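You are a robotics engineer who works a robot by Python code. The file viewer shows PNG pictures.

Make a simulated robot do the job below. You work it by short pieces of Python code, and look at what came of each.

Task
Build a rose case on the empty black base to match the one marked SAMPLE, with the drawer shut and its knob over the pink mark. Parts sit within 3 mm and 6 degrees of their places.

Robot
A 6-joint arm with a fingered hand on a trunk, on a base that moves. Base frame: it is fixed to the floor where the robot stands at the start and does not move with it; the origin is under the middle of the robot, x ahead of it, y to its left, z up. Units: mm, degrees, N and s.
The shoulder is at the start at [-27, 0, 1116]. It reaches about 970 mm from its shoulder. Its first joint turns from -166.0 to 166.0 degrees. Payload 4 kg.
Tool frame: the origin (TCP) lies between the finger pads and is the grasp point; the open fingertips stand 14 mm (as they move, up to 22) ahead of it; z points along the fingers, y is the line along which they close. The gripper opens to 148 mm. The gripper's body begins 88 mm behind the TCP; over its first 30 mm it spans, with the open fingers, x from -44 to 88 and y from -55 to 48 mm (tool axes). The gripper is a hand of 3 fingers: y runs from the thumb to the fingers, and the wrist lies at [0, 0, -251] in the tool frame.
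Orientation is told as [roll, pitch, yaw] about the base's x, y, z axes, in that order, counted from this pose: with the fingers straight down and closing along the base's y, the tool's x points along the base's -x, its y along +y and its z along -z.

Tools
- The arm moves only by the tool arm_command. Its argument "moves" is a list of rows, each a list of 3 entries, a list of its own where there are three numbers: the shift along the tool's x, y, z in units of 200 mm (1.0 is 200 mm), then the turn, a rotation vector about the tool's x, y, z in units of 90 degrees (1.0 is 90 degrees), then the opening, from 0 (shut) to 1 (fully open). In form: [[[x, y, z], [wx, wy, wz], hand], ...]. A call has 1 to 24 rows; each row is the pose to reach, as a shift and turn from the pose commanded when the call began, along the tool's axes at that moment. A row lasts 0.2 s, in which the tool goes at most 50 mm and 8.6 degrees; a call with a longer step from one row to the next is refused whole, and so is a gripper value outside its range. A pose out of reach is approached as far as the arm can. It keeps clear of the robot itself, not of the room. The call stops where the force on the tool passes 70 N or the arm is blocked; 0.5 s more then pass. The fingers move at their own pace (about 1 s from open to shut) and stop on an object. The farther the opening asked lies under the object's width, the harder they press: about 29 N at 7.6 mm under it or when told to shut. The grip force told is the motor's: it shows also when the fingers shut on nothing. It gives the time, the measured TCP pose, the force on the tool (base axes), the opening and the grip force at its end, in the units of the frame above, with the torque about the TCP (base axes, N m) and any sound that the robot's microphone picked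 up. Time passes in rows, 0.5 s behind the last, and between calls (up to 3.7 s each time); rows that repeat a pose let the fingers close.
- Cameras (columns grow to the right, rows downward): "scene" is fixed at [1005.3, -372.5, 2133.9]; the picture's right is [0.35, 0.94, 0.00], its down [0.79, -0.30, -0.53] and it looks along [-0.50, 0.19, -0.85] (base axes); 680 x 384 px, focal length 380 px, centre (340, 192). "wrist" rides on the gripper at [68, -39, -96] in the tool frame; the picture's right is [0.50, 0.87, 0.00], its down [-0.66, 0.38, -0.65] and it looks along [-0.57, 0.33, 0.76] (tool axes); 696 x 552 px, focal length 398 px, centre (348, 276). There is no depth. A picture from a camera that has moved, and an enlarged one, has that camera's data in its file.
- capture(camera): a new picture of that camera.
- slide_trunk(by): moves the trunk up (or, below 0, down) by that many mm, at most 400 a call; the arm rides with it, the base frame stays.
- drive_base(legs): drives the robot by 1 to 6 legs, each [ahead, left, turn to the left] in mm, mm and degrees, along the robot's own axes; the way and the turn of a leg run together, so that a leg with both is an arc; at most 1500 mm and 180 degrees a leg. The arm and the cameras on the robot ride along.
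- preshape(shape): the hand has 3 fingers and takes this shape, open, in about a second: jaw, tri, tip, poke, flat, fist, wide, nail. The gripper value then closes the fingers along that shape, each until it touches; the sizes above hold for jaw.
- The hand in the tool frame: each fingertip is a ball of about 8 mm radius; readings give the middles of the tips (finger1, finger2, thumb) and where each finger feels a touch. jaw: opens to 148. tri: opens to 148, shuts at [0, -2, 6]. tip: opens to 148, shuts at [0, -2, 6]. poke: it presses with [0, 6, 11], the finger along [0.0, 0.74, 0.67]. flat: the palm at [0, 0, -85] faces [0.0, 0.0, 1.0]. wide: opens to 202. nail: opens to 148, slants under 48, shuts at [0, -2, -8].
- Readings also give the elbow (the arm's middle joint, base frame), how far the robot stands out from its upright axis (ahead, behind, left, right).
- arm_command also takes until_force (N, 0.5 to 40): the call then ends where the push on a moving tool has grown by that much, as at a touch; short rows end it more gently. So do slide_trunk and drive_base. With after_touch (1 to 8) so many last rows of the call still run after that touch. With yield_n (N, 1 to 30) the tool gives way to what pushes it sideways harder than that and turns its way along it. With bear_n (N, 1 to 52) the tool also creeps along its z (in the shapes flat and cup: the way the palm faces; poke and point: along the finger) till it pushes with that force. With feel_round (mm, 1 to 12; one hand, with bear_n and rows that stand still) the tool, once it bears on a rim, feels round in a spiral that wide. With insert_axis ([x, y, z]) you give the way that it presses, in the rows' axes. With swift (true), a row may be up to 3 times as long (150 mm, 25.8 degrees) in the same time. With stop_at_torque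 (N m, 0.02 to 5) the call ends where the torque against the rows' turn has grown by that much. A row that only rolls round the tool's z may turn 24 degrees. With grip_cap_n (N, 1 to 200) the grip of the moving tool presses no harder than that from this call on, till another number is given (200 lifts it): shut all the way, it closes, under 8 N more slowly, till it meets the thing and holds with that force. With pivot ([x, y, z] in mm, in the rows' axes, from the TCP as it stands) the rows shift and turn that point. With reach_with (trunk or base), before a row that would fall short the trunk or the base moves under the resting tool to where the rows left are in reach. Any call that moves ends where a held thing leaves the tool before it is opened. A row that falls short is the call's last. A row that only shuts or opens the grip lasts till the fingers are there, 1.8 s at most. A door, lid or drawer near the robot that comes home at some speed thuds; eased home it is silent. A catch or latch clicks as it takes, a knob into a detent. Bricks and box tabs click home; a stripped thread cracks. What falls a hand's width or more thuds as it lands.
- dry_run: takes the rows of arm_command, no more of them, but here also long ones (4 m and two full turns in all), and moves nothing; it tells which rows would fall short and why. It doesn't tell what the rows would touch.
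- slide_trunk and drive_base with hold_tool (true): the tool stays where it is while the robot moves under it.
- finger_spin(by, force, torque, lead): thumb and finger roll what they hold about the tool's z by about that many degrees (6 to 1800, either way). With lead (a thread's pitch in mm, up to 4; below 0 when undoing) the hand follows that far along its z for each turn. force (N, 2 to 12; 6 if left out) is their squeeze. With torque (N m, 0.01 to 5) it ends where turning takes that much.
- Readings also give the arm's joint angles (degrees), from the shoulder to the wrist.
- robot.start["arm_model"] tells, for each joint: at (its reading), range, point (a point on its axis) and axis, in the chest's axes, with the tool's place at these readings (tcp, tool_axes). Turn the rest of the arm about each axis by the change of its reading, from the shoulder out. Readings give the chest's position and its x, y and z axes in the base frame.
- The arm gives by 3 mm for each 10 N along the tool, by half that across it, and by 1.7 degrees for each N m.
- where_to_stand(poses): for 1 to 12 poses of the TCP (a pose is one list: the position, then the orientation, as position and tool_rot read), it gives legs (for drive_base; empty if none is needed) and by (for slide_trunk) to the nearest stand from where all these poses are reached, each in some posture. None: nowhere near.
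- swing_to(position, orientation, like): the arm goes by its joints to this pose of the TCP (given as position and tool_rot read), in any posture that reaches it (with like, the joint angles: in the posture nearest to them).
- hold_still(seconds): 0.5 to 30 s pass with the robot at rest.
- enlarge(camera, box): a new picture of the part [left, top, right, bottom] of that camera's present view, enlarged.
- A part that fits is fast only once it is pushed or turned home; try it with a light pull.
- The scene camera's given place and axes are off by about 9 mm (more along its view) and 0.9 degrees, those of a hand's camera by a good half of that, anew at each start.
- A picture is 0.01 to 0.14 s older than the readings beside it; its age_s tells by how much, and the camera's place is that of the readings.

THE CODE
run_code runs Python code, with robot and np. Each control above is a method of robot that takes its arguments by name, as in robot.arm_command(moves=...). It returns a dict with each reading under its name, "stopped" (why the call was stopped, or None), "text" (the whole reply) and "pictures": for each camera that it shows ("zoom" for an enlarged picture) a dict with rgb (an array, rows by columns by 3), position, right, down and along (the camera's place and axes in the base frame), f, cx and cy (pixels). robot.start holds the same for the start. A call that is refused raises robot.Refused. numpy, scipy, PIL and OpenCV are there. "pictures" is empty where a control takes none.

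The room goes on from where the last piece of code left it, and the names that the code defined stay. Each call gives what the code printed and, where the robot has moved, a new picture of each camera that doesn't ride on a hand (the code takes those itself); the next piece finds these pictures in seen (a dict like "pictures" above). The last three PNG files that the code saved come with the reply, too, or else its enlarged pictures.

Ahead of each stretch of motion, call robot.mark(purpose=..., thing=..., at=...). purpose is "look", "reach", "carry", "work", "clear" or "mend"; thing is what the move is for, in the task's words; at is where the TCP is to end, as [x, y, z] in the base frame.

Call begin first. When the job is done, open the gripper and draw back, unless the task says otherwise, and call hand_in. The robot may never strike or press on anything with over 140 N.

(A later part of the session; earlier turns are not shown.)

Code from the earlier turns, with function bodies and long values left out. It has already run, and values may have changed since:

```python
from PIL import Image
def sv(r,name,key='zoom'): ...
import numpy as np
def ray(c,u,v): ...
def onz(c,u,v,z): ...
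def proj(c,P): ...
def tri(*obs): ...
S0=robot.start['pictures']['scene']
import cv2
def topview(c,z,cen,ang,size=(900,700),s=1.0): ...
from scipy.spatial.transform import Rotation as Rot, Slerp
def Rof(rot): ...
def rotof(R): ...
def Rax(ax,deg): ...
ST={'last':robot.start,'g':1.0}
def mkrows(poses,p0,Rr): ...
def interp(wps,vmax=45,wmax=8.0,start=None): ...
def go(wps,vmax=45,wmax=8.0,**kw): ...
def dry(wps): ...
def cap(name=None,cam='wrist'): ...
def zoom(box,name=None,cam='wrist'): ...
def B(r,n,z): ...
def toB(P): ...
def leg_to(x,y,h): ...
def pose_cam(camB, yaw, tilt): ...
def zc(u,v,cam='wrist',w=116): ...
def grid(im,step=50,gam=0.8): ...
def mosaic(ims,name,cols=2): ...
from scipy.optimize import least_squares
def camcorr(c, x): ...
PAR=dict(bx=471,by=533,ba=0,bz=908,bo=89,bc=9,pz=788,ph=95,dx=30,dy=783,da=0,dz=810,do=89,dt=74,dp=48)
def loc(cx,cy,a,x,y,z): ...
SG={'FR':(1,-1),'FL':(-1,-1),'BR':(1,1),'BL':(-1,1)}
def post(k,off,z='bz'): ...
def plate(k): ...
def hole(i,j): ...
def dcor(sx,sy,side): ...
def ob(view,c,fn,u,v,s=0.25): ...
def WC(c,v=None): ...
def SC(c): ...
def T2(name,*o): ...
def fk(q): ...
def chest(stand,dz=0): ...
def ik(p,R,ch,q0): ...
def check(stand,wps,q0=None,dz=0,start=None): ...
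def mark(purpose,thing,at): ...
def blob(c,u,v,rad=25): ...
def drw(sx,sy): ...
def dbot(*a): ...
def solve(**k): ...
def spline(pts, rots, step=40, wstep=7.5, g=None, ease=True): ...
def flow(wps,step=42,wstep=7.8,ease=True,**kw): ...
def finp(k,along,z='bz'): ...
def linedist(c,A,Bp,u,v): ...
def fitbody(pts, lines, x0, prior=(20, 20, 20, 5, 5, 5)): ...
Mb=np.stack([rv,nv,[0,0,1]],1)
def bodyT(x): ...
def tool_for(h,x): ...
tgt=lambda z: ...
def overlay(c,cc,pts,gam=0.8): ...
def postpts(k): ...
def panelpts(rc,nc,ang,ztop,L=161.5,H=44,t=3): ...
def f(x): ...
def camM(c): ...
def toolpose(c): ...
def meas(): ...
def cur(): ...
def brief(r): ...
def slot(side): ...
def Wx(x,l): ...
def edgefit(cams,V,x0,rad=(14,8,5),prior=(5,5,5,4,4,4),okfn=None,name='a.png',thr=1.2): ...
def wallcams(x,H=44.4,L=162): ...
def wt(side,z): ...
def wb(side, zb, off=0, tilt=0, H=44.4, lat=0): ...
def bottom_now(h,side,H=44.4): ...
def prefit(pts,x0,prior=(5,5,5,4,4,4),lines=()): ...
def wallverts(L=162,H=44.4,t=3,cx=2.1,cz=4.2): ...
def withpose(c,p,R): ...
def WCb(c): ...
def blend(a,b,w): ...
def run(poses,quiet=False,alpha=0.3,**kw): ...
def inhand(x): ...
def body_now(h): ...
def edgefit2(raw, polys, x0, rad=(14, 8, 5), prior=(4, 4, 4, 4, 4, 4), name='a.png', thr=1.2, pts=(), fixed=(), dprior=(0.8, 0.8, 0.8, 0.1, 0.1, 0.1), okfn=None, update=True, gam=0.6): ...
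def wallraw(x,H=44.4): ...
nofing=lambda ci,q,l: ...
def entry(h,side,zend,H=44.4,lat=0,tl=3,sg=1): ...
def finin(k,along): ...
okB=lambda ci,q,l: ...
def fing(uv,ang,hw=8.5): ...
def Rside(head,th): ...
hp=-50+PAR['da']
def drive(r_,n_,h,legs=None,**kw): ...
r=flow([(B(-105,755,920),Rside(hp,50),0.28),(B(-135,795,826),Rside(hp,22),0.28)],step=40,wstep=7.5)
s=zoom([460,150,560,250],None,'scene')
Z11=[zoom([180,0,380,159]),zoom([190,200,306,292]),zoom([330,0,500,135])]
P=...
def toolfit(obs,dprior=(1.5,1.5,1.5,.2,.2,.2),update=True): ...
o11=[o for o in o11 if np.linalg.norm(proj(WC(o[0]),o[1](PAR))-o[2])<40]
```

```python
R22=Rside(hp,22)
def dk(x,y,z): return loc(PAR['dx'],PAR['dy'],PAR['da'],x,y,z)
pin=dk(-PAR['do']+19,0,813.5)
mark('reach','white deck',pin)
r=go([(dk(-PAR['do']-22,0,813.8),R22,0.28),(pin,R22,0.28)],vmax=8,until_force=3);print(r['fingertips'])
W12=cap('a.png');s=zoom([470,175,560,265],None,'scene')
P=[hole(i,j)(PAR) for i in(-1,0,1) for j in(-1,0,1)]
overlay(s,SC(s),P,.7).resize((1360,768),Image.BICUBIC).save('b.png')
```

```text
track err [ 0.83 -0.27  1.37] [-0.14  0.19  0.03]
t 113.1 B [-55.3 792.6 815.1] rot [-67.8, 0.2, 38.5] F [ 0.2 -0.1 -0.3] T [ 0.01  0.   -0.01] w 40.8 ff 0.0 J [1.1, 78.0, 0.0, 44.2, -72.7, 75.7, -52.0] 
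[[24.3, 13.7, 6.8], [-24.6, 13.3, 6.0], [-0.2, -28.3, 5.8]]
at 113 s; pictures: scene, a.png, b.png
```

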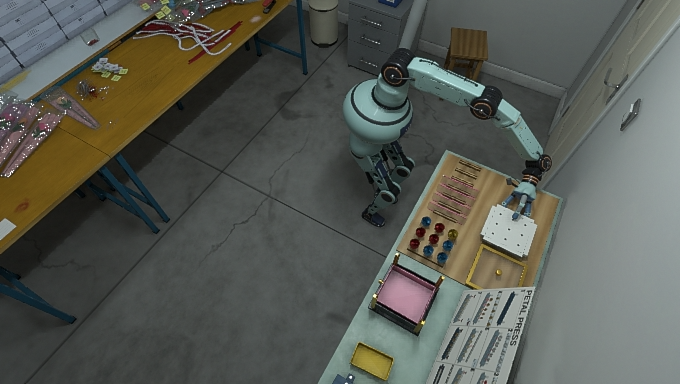

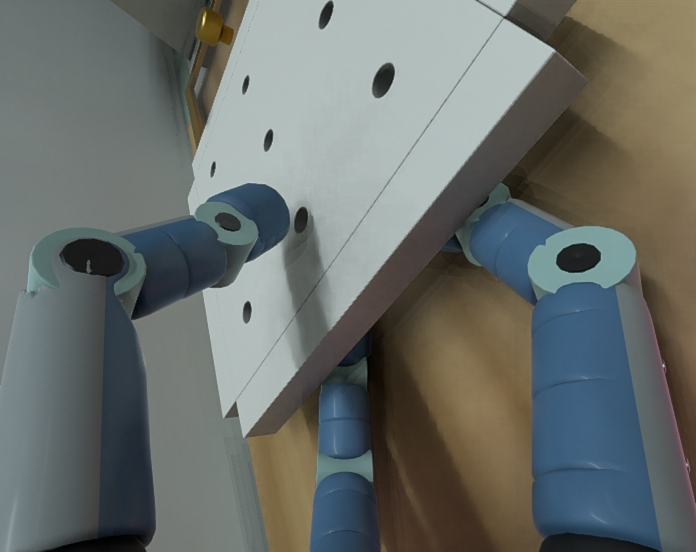

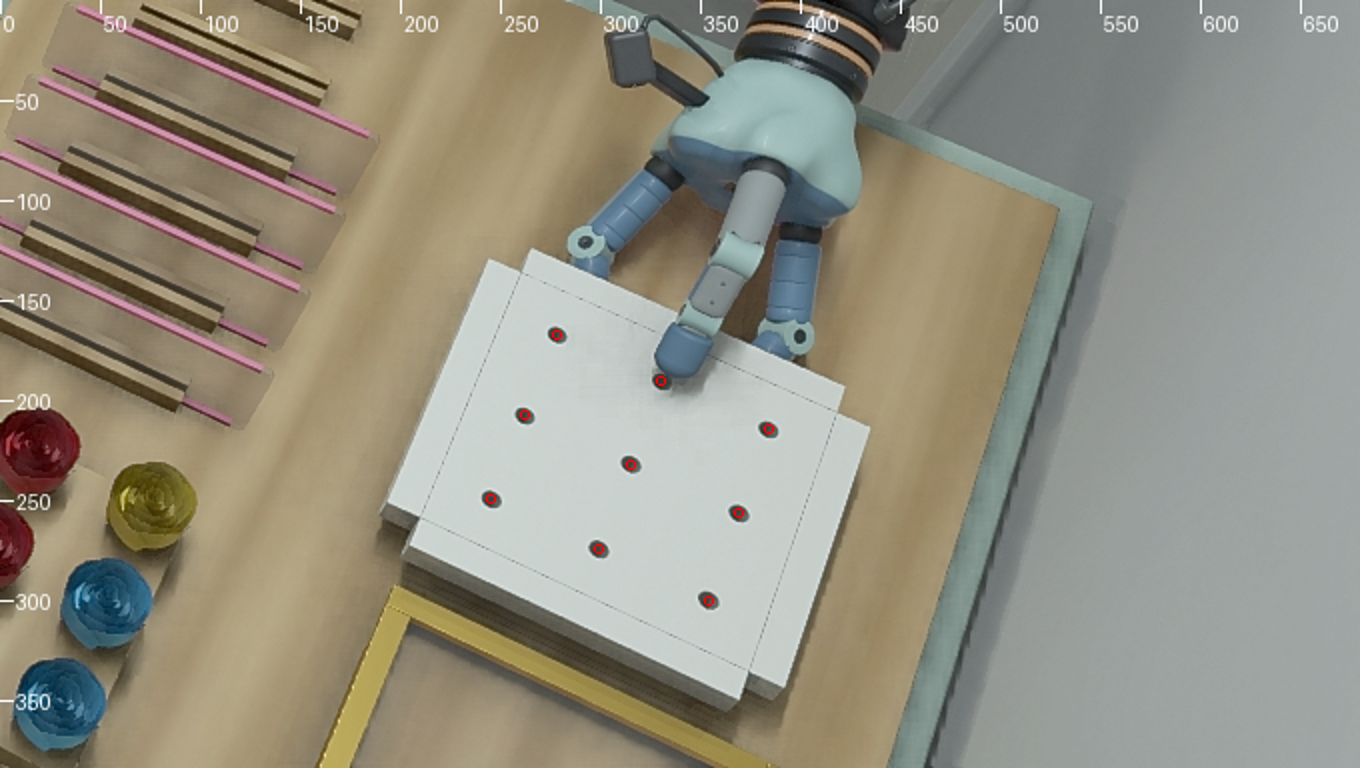

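```python
TIP=np.array([0,13.5,6.4])
p,R=cur();tip0=p+R@TIP;print(toB(tip0))
hv=np.array([np.cos(np.radians(hp)),np.sin(np.radians(hp)),0])
rows=[]
for s_ in np.linspace(0,1,9)[1:]:
    Rr=Rside(hp,22*(1-s_));t_=tip0+hv*3*s_+np.array([0,0,(827-tip0[2])*s_]);rows.append((t_-Rr@TIP,Rr,0.28))
mark('reach','white deck',rows[-1][0])
r=run(rows+[rows[-1]]*3,until_force=8);print(r['fingertips'])
W13=cap('a.png');s=zoom([470,175,560,265],None,'scene')
overlay(s,SC(s),P,.7).resize((1360,768),Image.BICUBIC).save('b.png')
```

```text
[-55.59 793.52 799.  ]
  track err [ 0.41 -1.28 -0.  ] [ 0.25 -0.   -0.14]
t 115.4 B [-58.3 792.1 839.9] rot [-90.0, -0.2, 38.3] F [-0.1 -0.2 -0.3] T [-0.01  0.02  0.  ] w 40.9 ff 0.1 J [-0.7, 91.8, 0.0, 26.3, -89.1, 91.4, -53.5] 
[[24.3, 13.7, 6.8], [-24.6, 13.3, 6.0], [-0.2, -28.3, 5.8]]
at 115 s; pictures: scene, a.png, b.png
```

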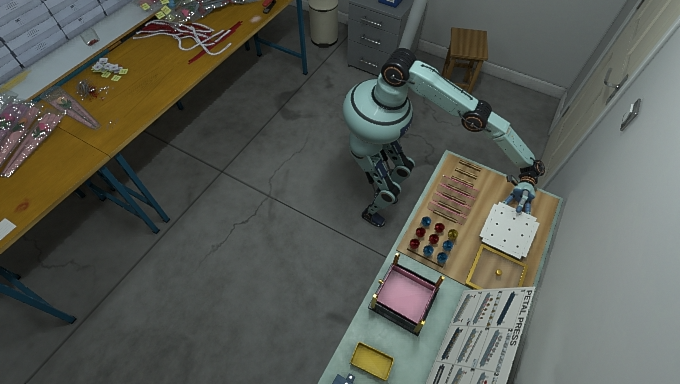

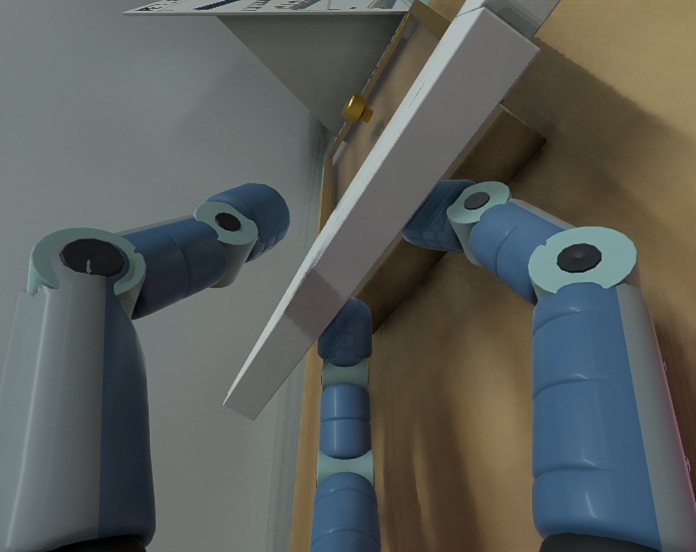

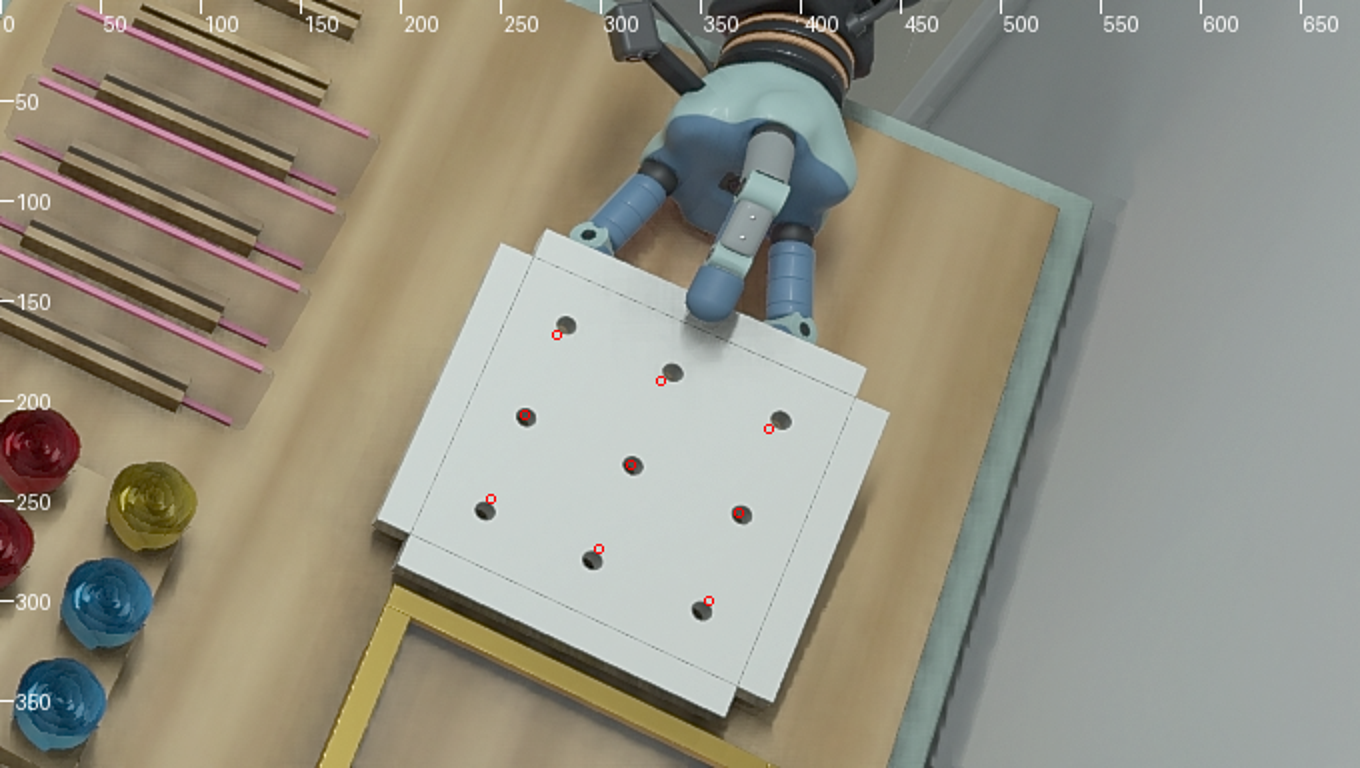

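```python
def deckfit(x0,wobs=(),name='b.png',skip=(),rad=9,prior=(10,10,10,10,10,5),dprior=(1,1,1,.15,.15,.15),update=False):
    S=SC(S0);u,v=proj(S,Wx(x0,(0,0,0)));sraw=zc(u,v,'scene',w=113);s=SC(sraw) if False else SC(zoom([u-50,v-45,u+50,v+45],None,'scene'))
    dp=PAR['dp'];sobs=[]
    for i in(-1,0,1):
        for j in(-1,0,1):
            if (i,j) in skip: continue
            uv=proj(s,Wx(x0,(i*dp,j*dp,0)))
            if 15<uv[1]<369: sobs.append(((i*dp,j*dp,0),np.array(blob(s,*uv,rad))))
    p0,R0_=ST['cmd'];T=lambda y:(p0+Mb@y[6:9],Rot.from_rotvec(np.radians(Mb@y[9:12])).as_matrix()@R0_)
    y0=np.r_[x0,np.zeros(6)]
    def f(y):
        o=[(proj(s,Wx(y,l))-uv)/.5 for l,uv in sobs]
        for c_,l,uv in wobs:
            P=Wx(y,l) if len(l)==3 else np.array(l[:3])
            o.append((proj(WC(withpose(c_,*T(y))),P)-uv)/2)
        return np.r_[np.concatenate(o),(y-y0)/np.r_[prior,dprior]]
    sol=least_squares(f,y0,loss='soft_l1');y=sol.x;print('deck',y[:6],'tool corr',y[6:],'res',sol.fun[:-12].round(1))
    if update: ST['cmd']=T(y)
    do,dt=PAR['do'],PAR['dt']
    P=[Wx(y,l) for l,_ in sobs]+[Wx(y,(a*x_,b*y_,z_)) for a in(-1,1) for b in(-1,1) for x_,y_ in((do,dt),(dt,do)) for z_ in(0,-PAR['dth'])]
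    overlay(s,s,P,.9).resize((1360,768),Image.BICUBIC).save(name);return y[:6]
do,dt,dth=PAR['do'],PAR['dt'],PAR['dth']
wo=[(W13,(-do,-dt,0),(484,7)),(W13,(-do,-dt,-dth),(539,49)),(W13,(-do,dt,0),(223,404)),(W13,(-do,dt,-dth),(253,420))]
xk=deckfit([20,791.7,830,0,15,-1.5],wo,rad=13)
p,R=cur();Pk,Qk=bodyT(xk);print('tips in deck frame',[(Qk.T@(p+R@np.array(t_)-Pk)).round(1) for t_ in r['fingertips']])
```

```text
deck [ 20.31 791.52 830.21  -0.1   13.85  -1.29] tool corr [ 0.09 -0.84 -0.37  0.   -0.   -0.02] res [-0.2 -0.4  0.1 -0.1  0.1 -0.  -0.1 -0.3  0.  -0.   0.1  0.2  0.2  0.1
 -0.1  0.1  0.1  0.5 -0.4 -0.3  0.6  0.3 -0.  -0.3  0.2 -0.1]
tips in deck frame [array([-69.6, -24.4, -20.7]), array([-70.2,  24.5, -20.3]), array([-80.5,   0. ,  19.9])]
at 115 s; pictures: b.png
```

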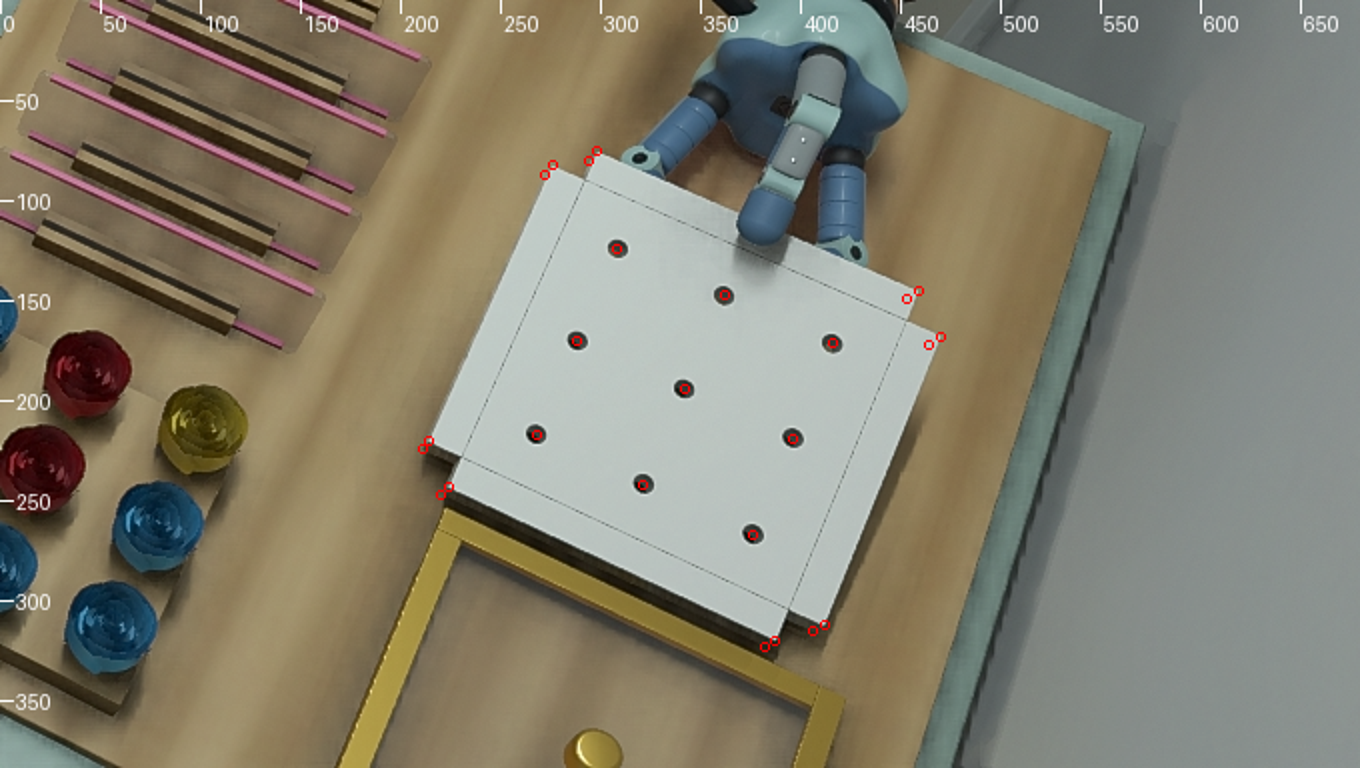

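```python
p,R=cur();tip0=p+R@TIP
rows=[]
for s_ in np.linspace(0,1,5)[1:]:
    Rr=Rside(hp,7*s_);g=0.28-(0.28-0.135)*s_;Rf=8+148*g/2;tp=np.array([0,Rf/2-0.7,6.4]);rows.append((tip0-Rr@tp,Rr,g))
r=run(rows+[(rows[-1][0],rows[-1][1],0.0)]*5,grip_cap_n=29);print(r['fingertips'])
W14=cap('a.png');xk=deckfit(xk,(),rad=13)
```

```text
track err [ 0.2  -1.18 -0.43] [-0.12  0.   -0.03]
t 117.7 B [-58.1 792.  835.4] rot [-83.0, 0.1, 38.4] F [ 0.3 -0.1 -0. ] T [-0.    0.06  0.01] w 27.4 ff 28.8 J [-0.4, 85.4, 0.0, 35.8, -83.7, 86.7, -50.9] 
    {'touch': [None, None, [-0.5, -12.2, 1.9]]}
[[5.6, 8.6, -0.7], [-5.4, 7.8, 0.4], [0.2, -17.0, 3.3]]
deck [ 22.8  791.57 828.24   0.15  13.    -2.1 ] tool corr [0. 0. 0. 0. 0. 0.] res [-0.1  0.  -0.1 -0.   0.1 -0.1  0.1  0.1  0.2  0.1 -0.1 -0.1 -0.  -0.1
  0.  -0.1 -0.   0.2]
at 118 s; pictures: scene, a.png, b.png
```

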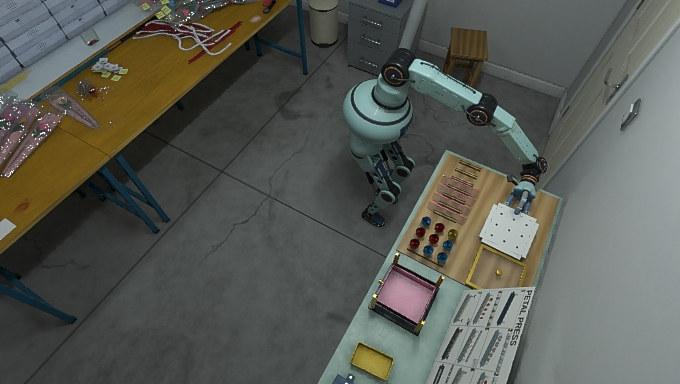

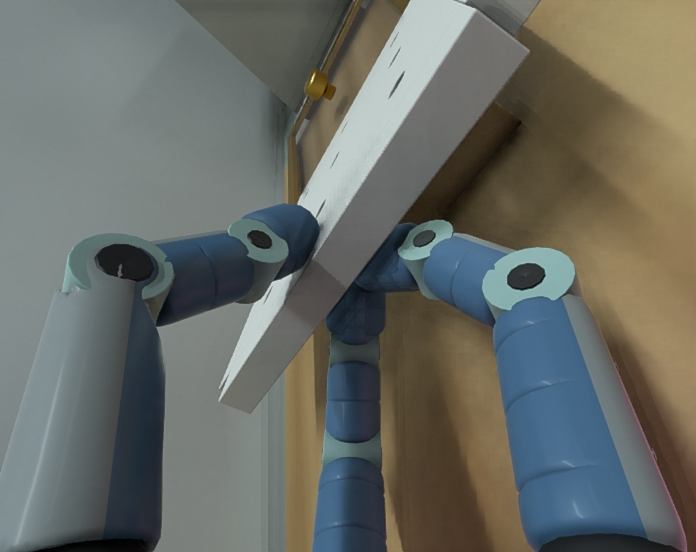

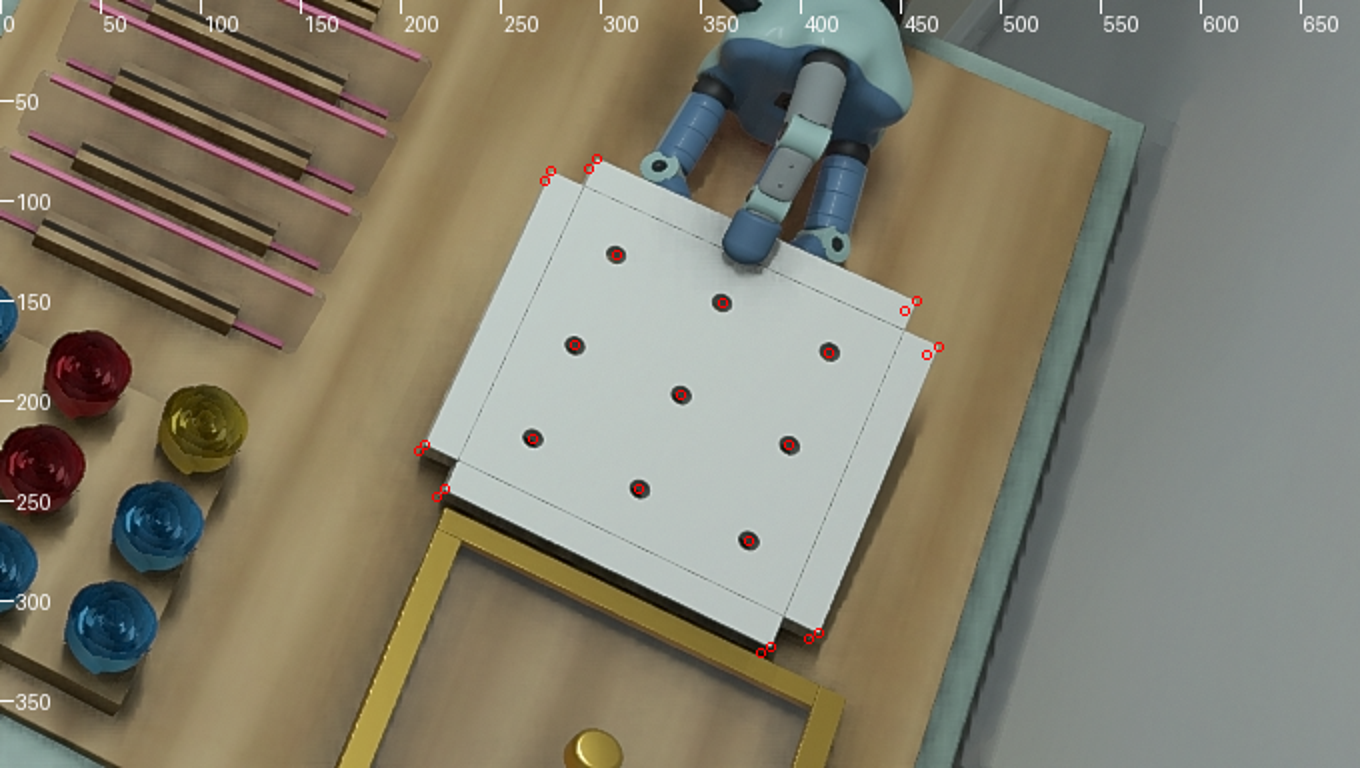

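```python
p,R=cur();hK=inhand(xk)
mark('carry','white deck',B(448,460,862))
rows=interp([(p+[0,0,22]-hv*3,Rside(hp,1),0)],5)
r=run(rows+[rows[-1]]*2);print(r['fingertips'],body_now(hK))
W15=cap('a.png');xk=deckfit(body_now(hK),(),rad=13)
```

```text
track err [-0.24  0.06 -0.27] [-0.02  0.    0.13]
t 119.2 B [-60.8 791.9 857.3] rot [-89.0, 0.0, 38.6] F [-0.1 -0.1 -1.3] T [ 0.03  0.09 -0.02] w 27.3 ff 29.1 J [-0.8, 86.3, 0.0, 34.6, -88.3, 90.8, -50.9] 
    {'touch': [None, None, [-0.2, -12.1, 2.2]]}
[[5.6, 8.6, -0.7], [-5.4, 7.8, 0.4], [0.2, -17.0, 3.3]] [ 20.08 791.73 858.62   0.24   7.    -2.03]
deck [ 20.1  791.63 858.21  -0.03   7.24  -2.  ] tool corr [0. 0. 0. 0. 0. 0.] res [ 0.3  0.  -0.2 -0.1 -0.2  0.   0.  -0.1  0.1  0.   0.1  0.  -0.2  0.1
 -0.1 -0.1  0.2 -0. ]
at 119 s; pictures: scene, a.png, b.png
```

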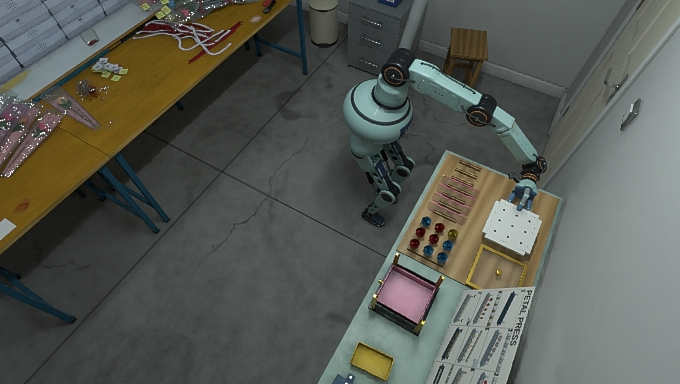

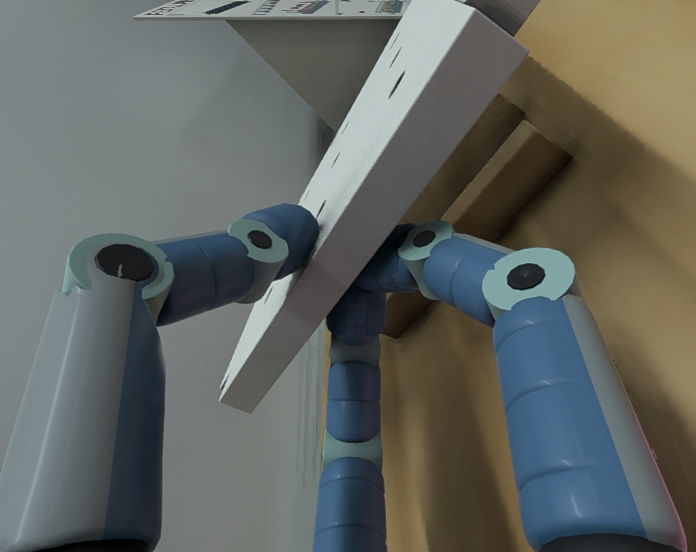

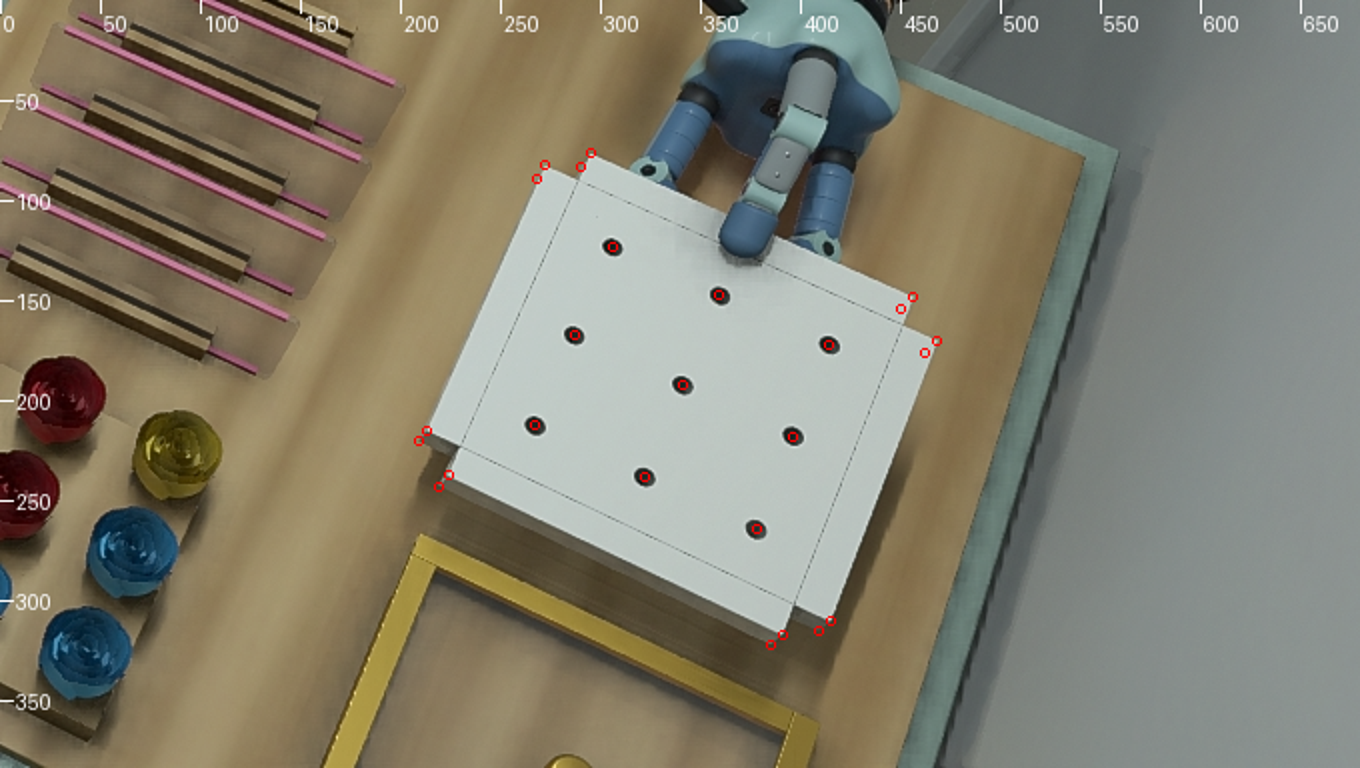

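```python
hK=inhand(xk);p,R=cur()
xc=[-75,780,985,0,0,PAR['ba']+45]
pc,Rc=tool_for(hK,xc);print(toB(pc),rotof(Rc))
pm,Rm_=tool_for(hK,[10,788,925,0,1,5])
check(ST['stand'],[(pm,Rm_),(pc,Rc)],start=(p,R))
def basefor(pc,Rc,pf,Rf):
    x,y,h=ST['last']['robot x, y, heading'];dR=Rf@Rc.T;a=np.degrees(np.arctan2(dR[1,0],dR[0,0]));b=pf+Rax([0,0,1],a)@(np.array([x,y,0])-pc);return b[0],b[1],h+a
pf,Rf_=tool_for(hK,[PAR['bx'],PAR['by'],985,0,0,PAR['ba']+90])
bx_,by_,bh_=basefor(pc,Rc,pf,Rf_);print(toB(np.array([bx_,by_,0])),bh_);L=leg_to(bx_,by_,bh_);print(L)
x,y,h=ST['last']['robot x, y, heading']
for s_ in np.linspace(0,1,6)[1:]:
    th=np.radians(L[2]*s_);V=np.array([[np.sin(th),-(1-np.cos(th))],[1-np.cos(th),np.sin(th)]])/th;d=Rax([0,0,1],h)[:2,:2]@V@np.array(L[:2])*s_
    b=np.array([x+d[0],y+d[1],0]);dc=b+Rax([0,0,1],L[2]*s_)@(B(*xc[:3])-np.array([x,y,0]));print(toB(b).round(0),toB(dc).round(0))
```

```text
[-132.03  723.55  974.39] [-96.24   0.04  84.13]
[-70. 779. 916.] [ -1.  72.   0.  62. -97.  92. -38.] err 0.0
[-132.  724.  974.] [  -1.   49.    0.  116. -134.   92.   -5.] err 0.0
[723.25 -60.98   0.  ] 84.60000000000002
[-610.4438556809218, -889.9430489983711, 45.00000000000002]
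[-118.   55.    0.] [ 12. 699. 985.]
[ 83. -24.   0.] [110. 633. 985.]
[293. -70.   0.] [218. 583. 985.]
[509. -82.   0.] [332. 551. 985.]
[723. -61.   0.] [450. 537. 985.]
at 119 s; pictures: none, as the robot has not moved
```

```python
r=flow([(pm,Rm_),(pc,Rc)],step=25,wstep=5);print(r['fingertips'])
c=cap();print(np.abs(c['rgb'][150:300,280:420].astype(float)-W15['rgb'][150:300,280:420]).mean())
if not r['stopped'] and r['finger_force']>20 and 24<r['grip_width']<31:
    r=drive(0,0,0,legs=[L]);print(r['fingertips'],body_now(hK))
W16=cap('a.png')
```

```text
track err [-0.83 -0.73  0.98] [ 0.15 -0.21 -0.22]
t 122.3 B [-132.9  722.6  975.2] rot [-96.5, 0.2, 83.8] F [-0.3  0.3 -1.4] T [-0.06  0.07 -0.02] w 27.3 ff 28.7 J [-1.1, 49.4, 0.0, 115.8, -133.9, 92.0, -5.0] 
    {'touch': [None, None, [0.5, -11.8, 2.2]]}
[[5.6, 8.6, -0.7], [-5.4, 7.8, 0.4], [0.2, -17.0, 3.3]]
11.540444444444445
t 130.4 B [457.9 445.  974.1] rot [-96.2, 0.1, 128.5] F [-0.1 -0.3 -1.9] T [-0.16 -0.01 -0.03] w 26.8 ff 29.1 J [-1.1, 49.4, 0.0, 115.9, -133.9, 91.8, -5.0] 
    {'touch': [None, None, [-0.3, -12.1, 2.5]], 'cut short': 'leg 1'}
stand (727.6936227078559, -77.87073564771764, 84.1) [585.0, 283.0, 330.0, 260.0]
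[[5.6, 8.6, -0.7], [-5.4, 7.8, 0.4], [0.2, -17.0, 3.3]] [458.08 525.62 984.45  -0.01  -0.01  88.06]
at 130 s; pictures: scene, a.png
```

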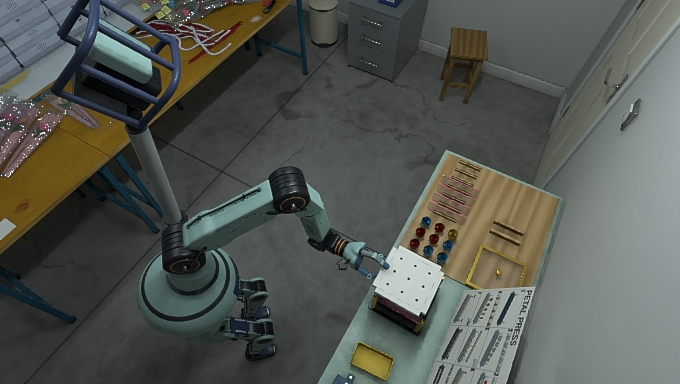

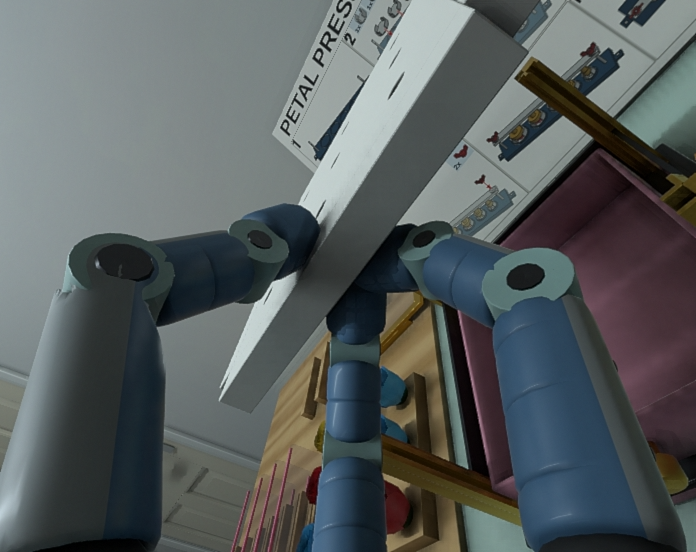

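```python
xk=deckfit(body_now(hK),(),rad=13,prior=(10,10,1,.5,.5,5));hK=inhand(xk)
def dtg(zc_,tilt=0,dn=0,dr=0):
    # zc_: height of the deck's mid-thickness centre
    c_=toB(loc(PAR['bx'],PAR['by'],PAR['ba'],dr,dn,zc_));Q=Rot.from_euler('xyz',[0,tilt,PAR['ba']+90],degrees=True)
    return np.r_[c_+Q.apply([0,0,PAR['dth']/2]),0,tilt,PAR['ba']+90]
def derr(x):
    Q=Rot.from_euler('xyz',x[3:],degrees=True);c_=x[:3]-Q.apply([0,0,PAR['dth']/2])
    return np.r_[Rot.from_euler('z',-PAR['ba'],degrees=True).apply(c_-[PAR['bx'],PAR['by'],0]),x[3],x[4],x[5]-PAR['ba']-90]
r=flow([tool_for(hK,dtg(945,3,-1.5)),tool_for(hK,dtg(923,3,-1.5))],step=14)
W17=cap('a.png');xk=deckfit(body_now(hK),(),rad=11,prior=(10,10,.8,.4,.4,5));print(derr(xk))
s=zoom([360,245,460,335],None,'scene');overlay(s,SC(s),sum([postpts(k) for k in SG],[]),.9).resize((1360,768),Image.BICUBIC).save('c.png')
```

```text
deck [457.19 524.87 984.56   0.32  -0.09  88.01] tool corr [0. 0. 0. 0. 0. 0.] res [ 0.1  0.  -0.1 -0.4 -0.2  0.8 -0.1 -0.1  0.3 -0.4  0.2 -0.4  0.2  0.1
  0.1 -0.2 -0.6  0.9]
  track err [ 0.67 -1.42  0.32] [ 0.01 -0.08 -0.1 ]
t 132.0 B [451.5 454.  924.2] rot [-93.2, 0.4, 129.1] F [-0.1 -0.2 -1.9] T [-0.11  0.   -0.04] w 26.8 ff 28.5 J [-0.6, 55.3, 0.0, 111.1, -134.6, 89.4, -4.4] 
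    {'touch': [None, None, [0.2, -12.1, 1.8]]}
deck [449.99 535.3  929.83  -0.24   3.04  88.54] tool corr [0. 0. 0. 0. 0. 0.] res [-0.2  0.2 -0.1 -0.   0.  -0.1 -0.1  0.1 -0.2  0.1  0.3 -0.3 -0.   0.2
 -0.  -0.1  0.3 -0.1]
[  0.45  -1.7  922.98  -0.24   3.04  -0.09]
at 132 s; pictures: scene, a.png, b.png, c.png
```

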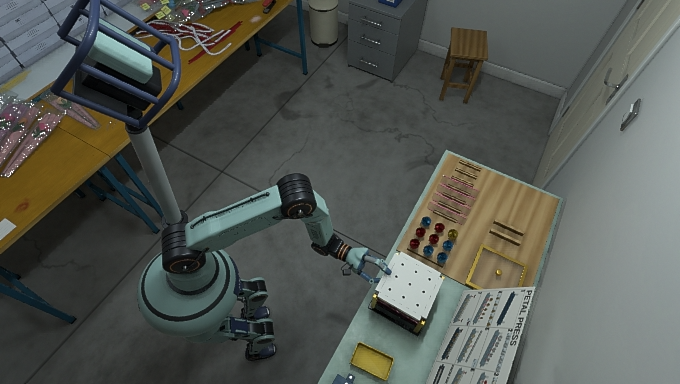

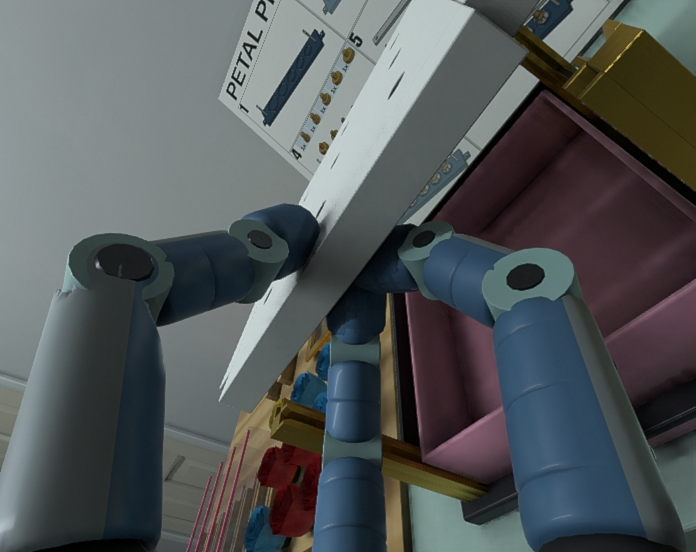

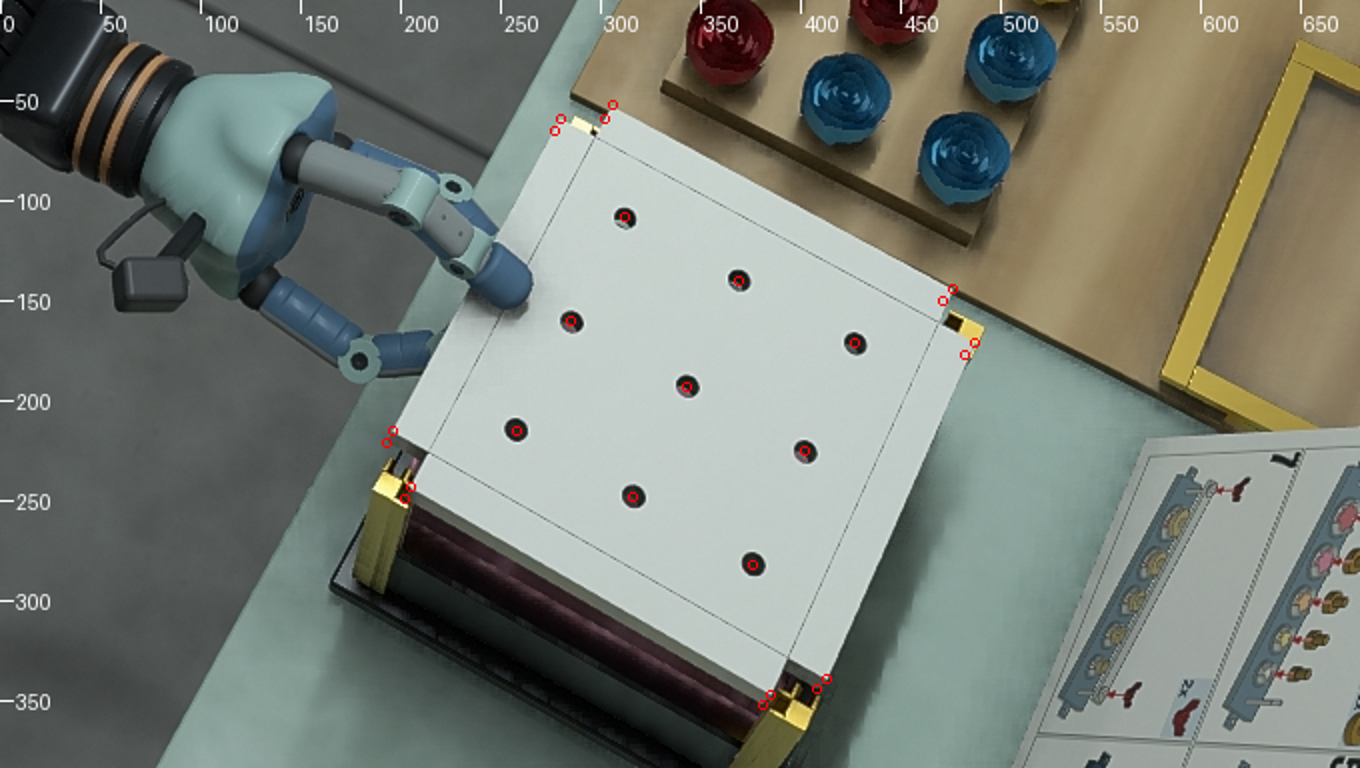

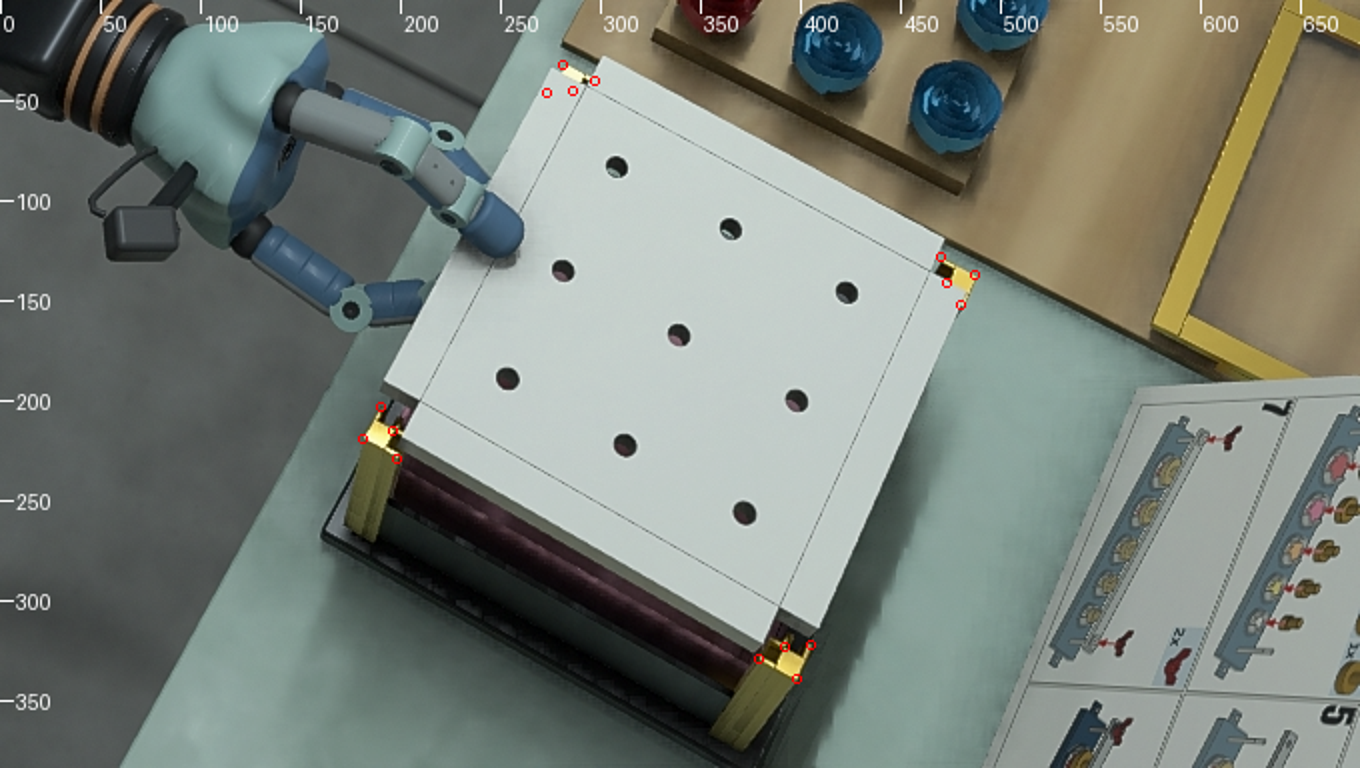

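```python
Z17=[zoom([480,0,680,159]),zoom([205,350,325,445]),zoom([440,0,560,95])]
Pd=[Wx(xk,(-do,s_*dt,z_)) for s_ in(-1,1) for z_ in(0,-dth)]
mosaic([overlay(z,WCb(z),Pd+postpts('FR')+postpts('FL')+postpts('BR'),.6) for z in Z17],'a.png')
for z in Z17[:2]:
    for k in('FR','FL'): print(k,[proj(WCb(z),P).round(0).tolist() for P in postpts(k)])
    print([proj(WCb(z),P).round(0).tolist() for P in Pd])
```

```text
FR [[593.0, 81.0], [389.0, 202.0], [365.0, 329.0], [463.0, 50.0]]
FL [[-731.0, 1525.0], [-691.0, 1433.0], [-683.0, 1472.0], [-710.0, 1422.0]]
[[8.0, 62.0], [198.0, 210.0], [-897.0, 1403.0], [-787.0, 1447.0]]
FR [[2584.0, -1895.0], [2244.0, -1692.0], [2204.0, -1480.0], [2367.0, -1946.0]]
FL [[372.0, 518.0], [439.0, 364.0], [453.0, 430.0], [408.0, 346.0]]
[[1607.0, -1926.0], [1925.0, -1678.0], [94.0, 315.0], [279.0, 388.0]]
at 132 s; pictures: a.png
```

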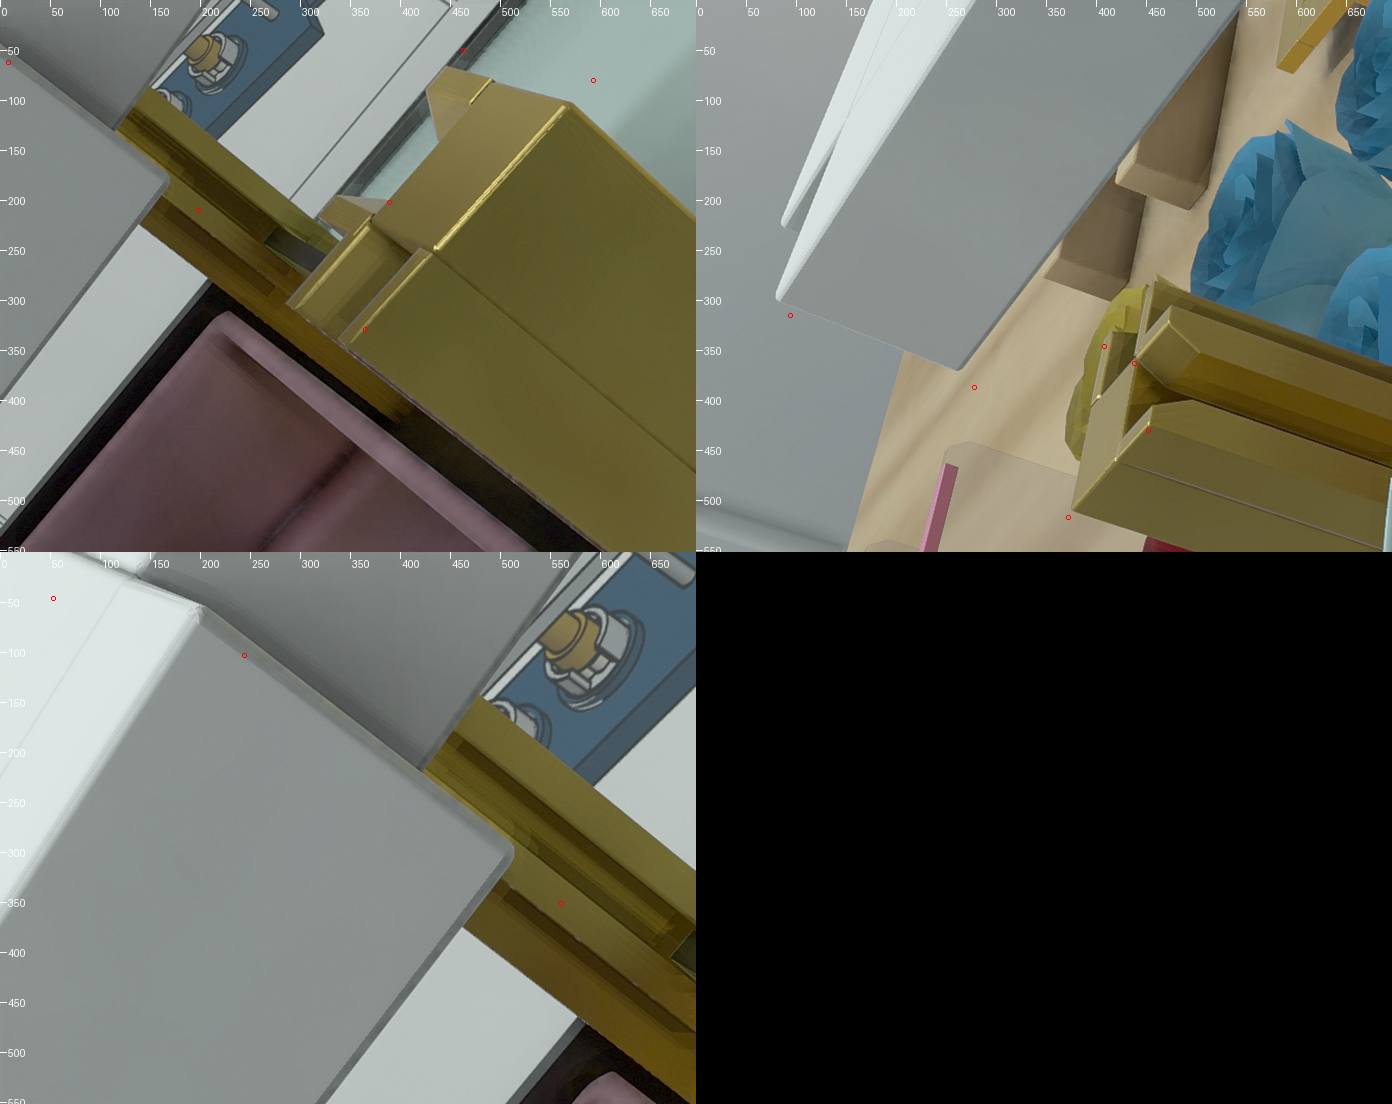

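```python
F=lambda P:tuple(P)+(1,)
wo=[(Z17[2],(-do,-dt,0),(198,54)),(Z17[2],(-do,-dt,-dth),(518,297)),(Z17[1],(-do,dt,0),(76,299)),(Z17[1],(-do,dt,-dth),(263,372)),(Z17[1],(-dt,do,0),(84,225))]
wo+=[(Z17[0],F(P),uv) for P,uv in zip(postpts('FR'),[(568,103),(372,215),(340,343),(446,67)])]+[(Z17[1],F(P),uv) for P,uv in zip(postpts('FL'),[(375,511),(438,357),(453,423)])]
xk=deckfit(xk,wo,rad=11,prior=(10,10,5,3,3,5),dprior=(1.5,1.5,1.5,.2,.2,.2),update=True);print(derr(xk));hK=inhand(xk)
```

```text
deck [450.83 535.17 931.6   -0.41   3.16  88.86] tool corr [ 0.98 -1.12  0.29 -0.08 -0.02  0.01] res [-0.4  1.1 -1.   0.6 -1.4  0.   0.2  0.7 -0.6  0.2 -0.8 -0.6  0.7  0.3
 -0.  -0.3 -0.4 -0.8 -0.  -0.7 -0.5  1.5  1.  -0.3 -0.  -0.4 -0.4  0.1
  0.5 -1.4 -0.1  1.   3.8 -0.4 -0.9  0.2 -0.9 -0.1  0.4  0.5  0.   0.2]
[  1.32  -1.83 924.76  -0.41   3.16   0.23]
at 132 s; pictures: b.png
```

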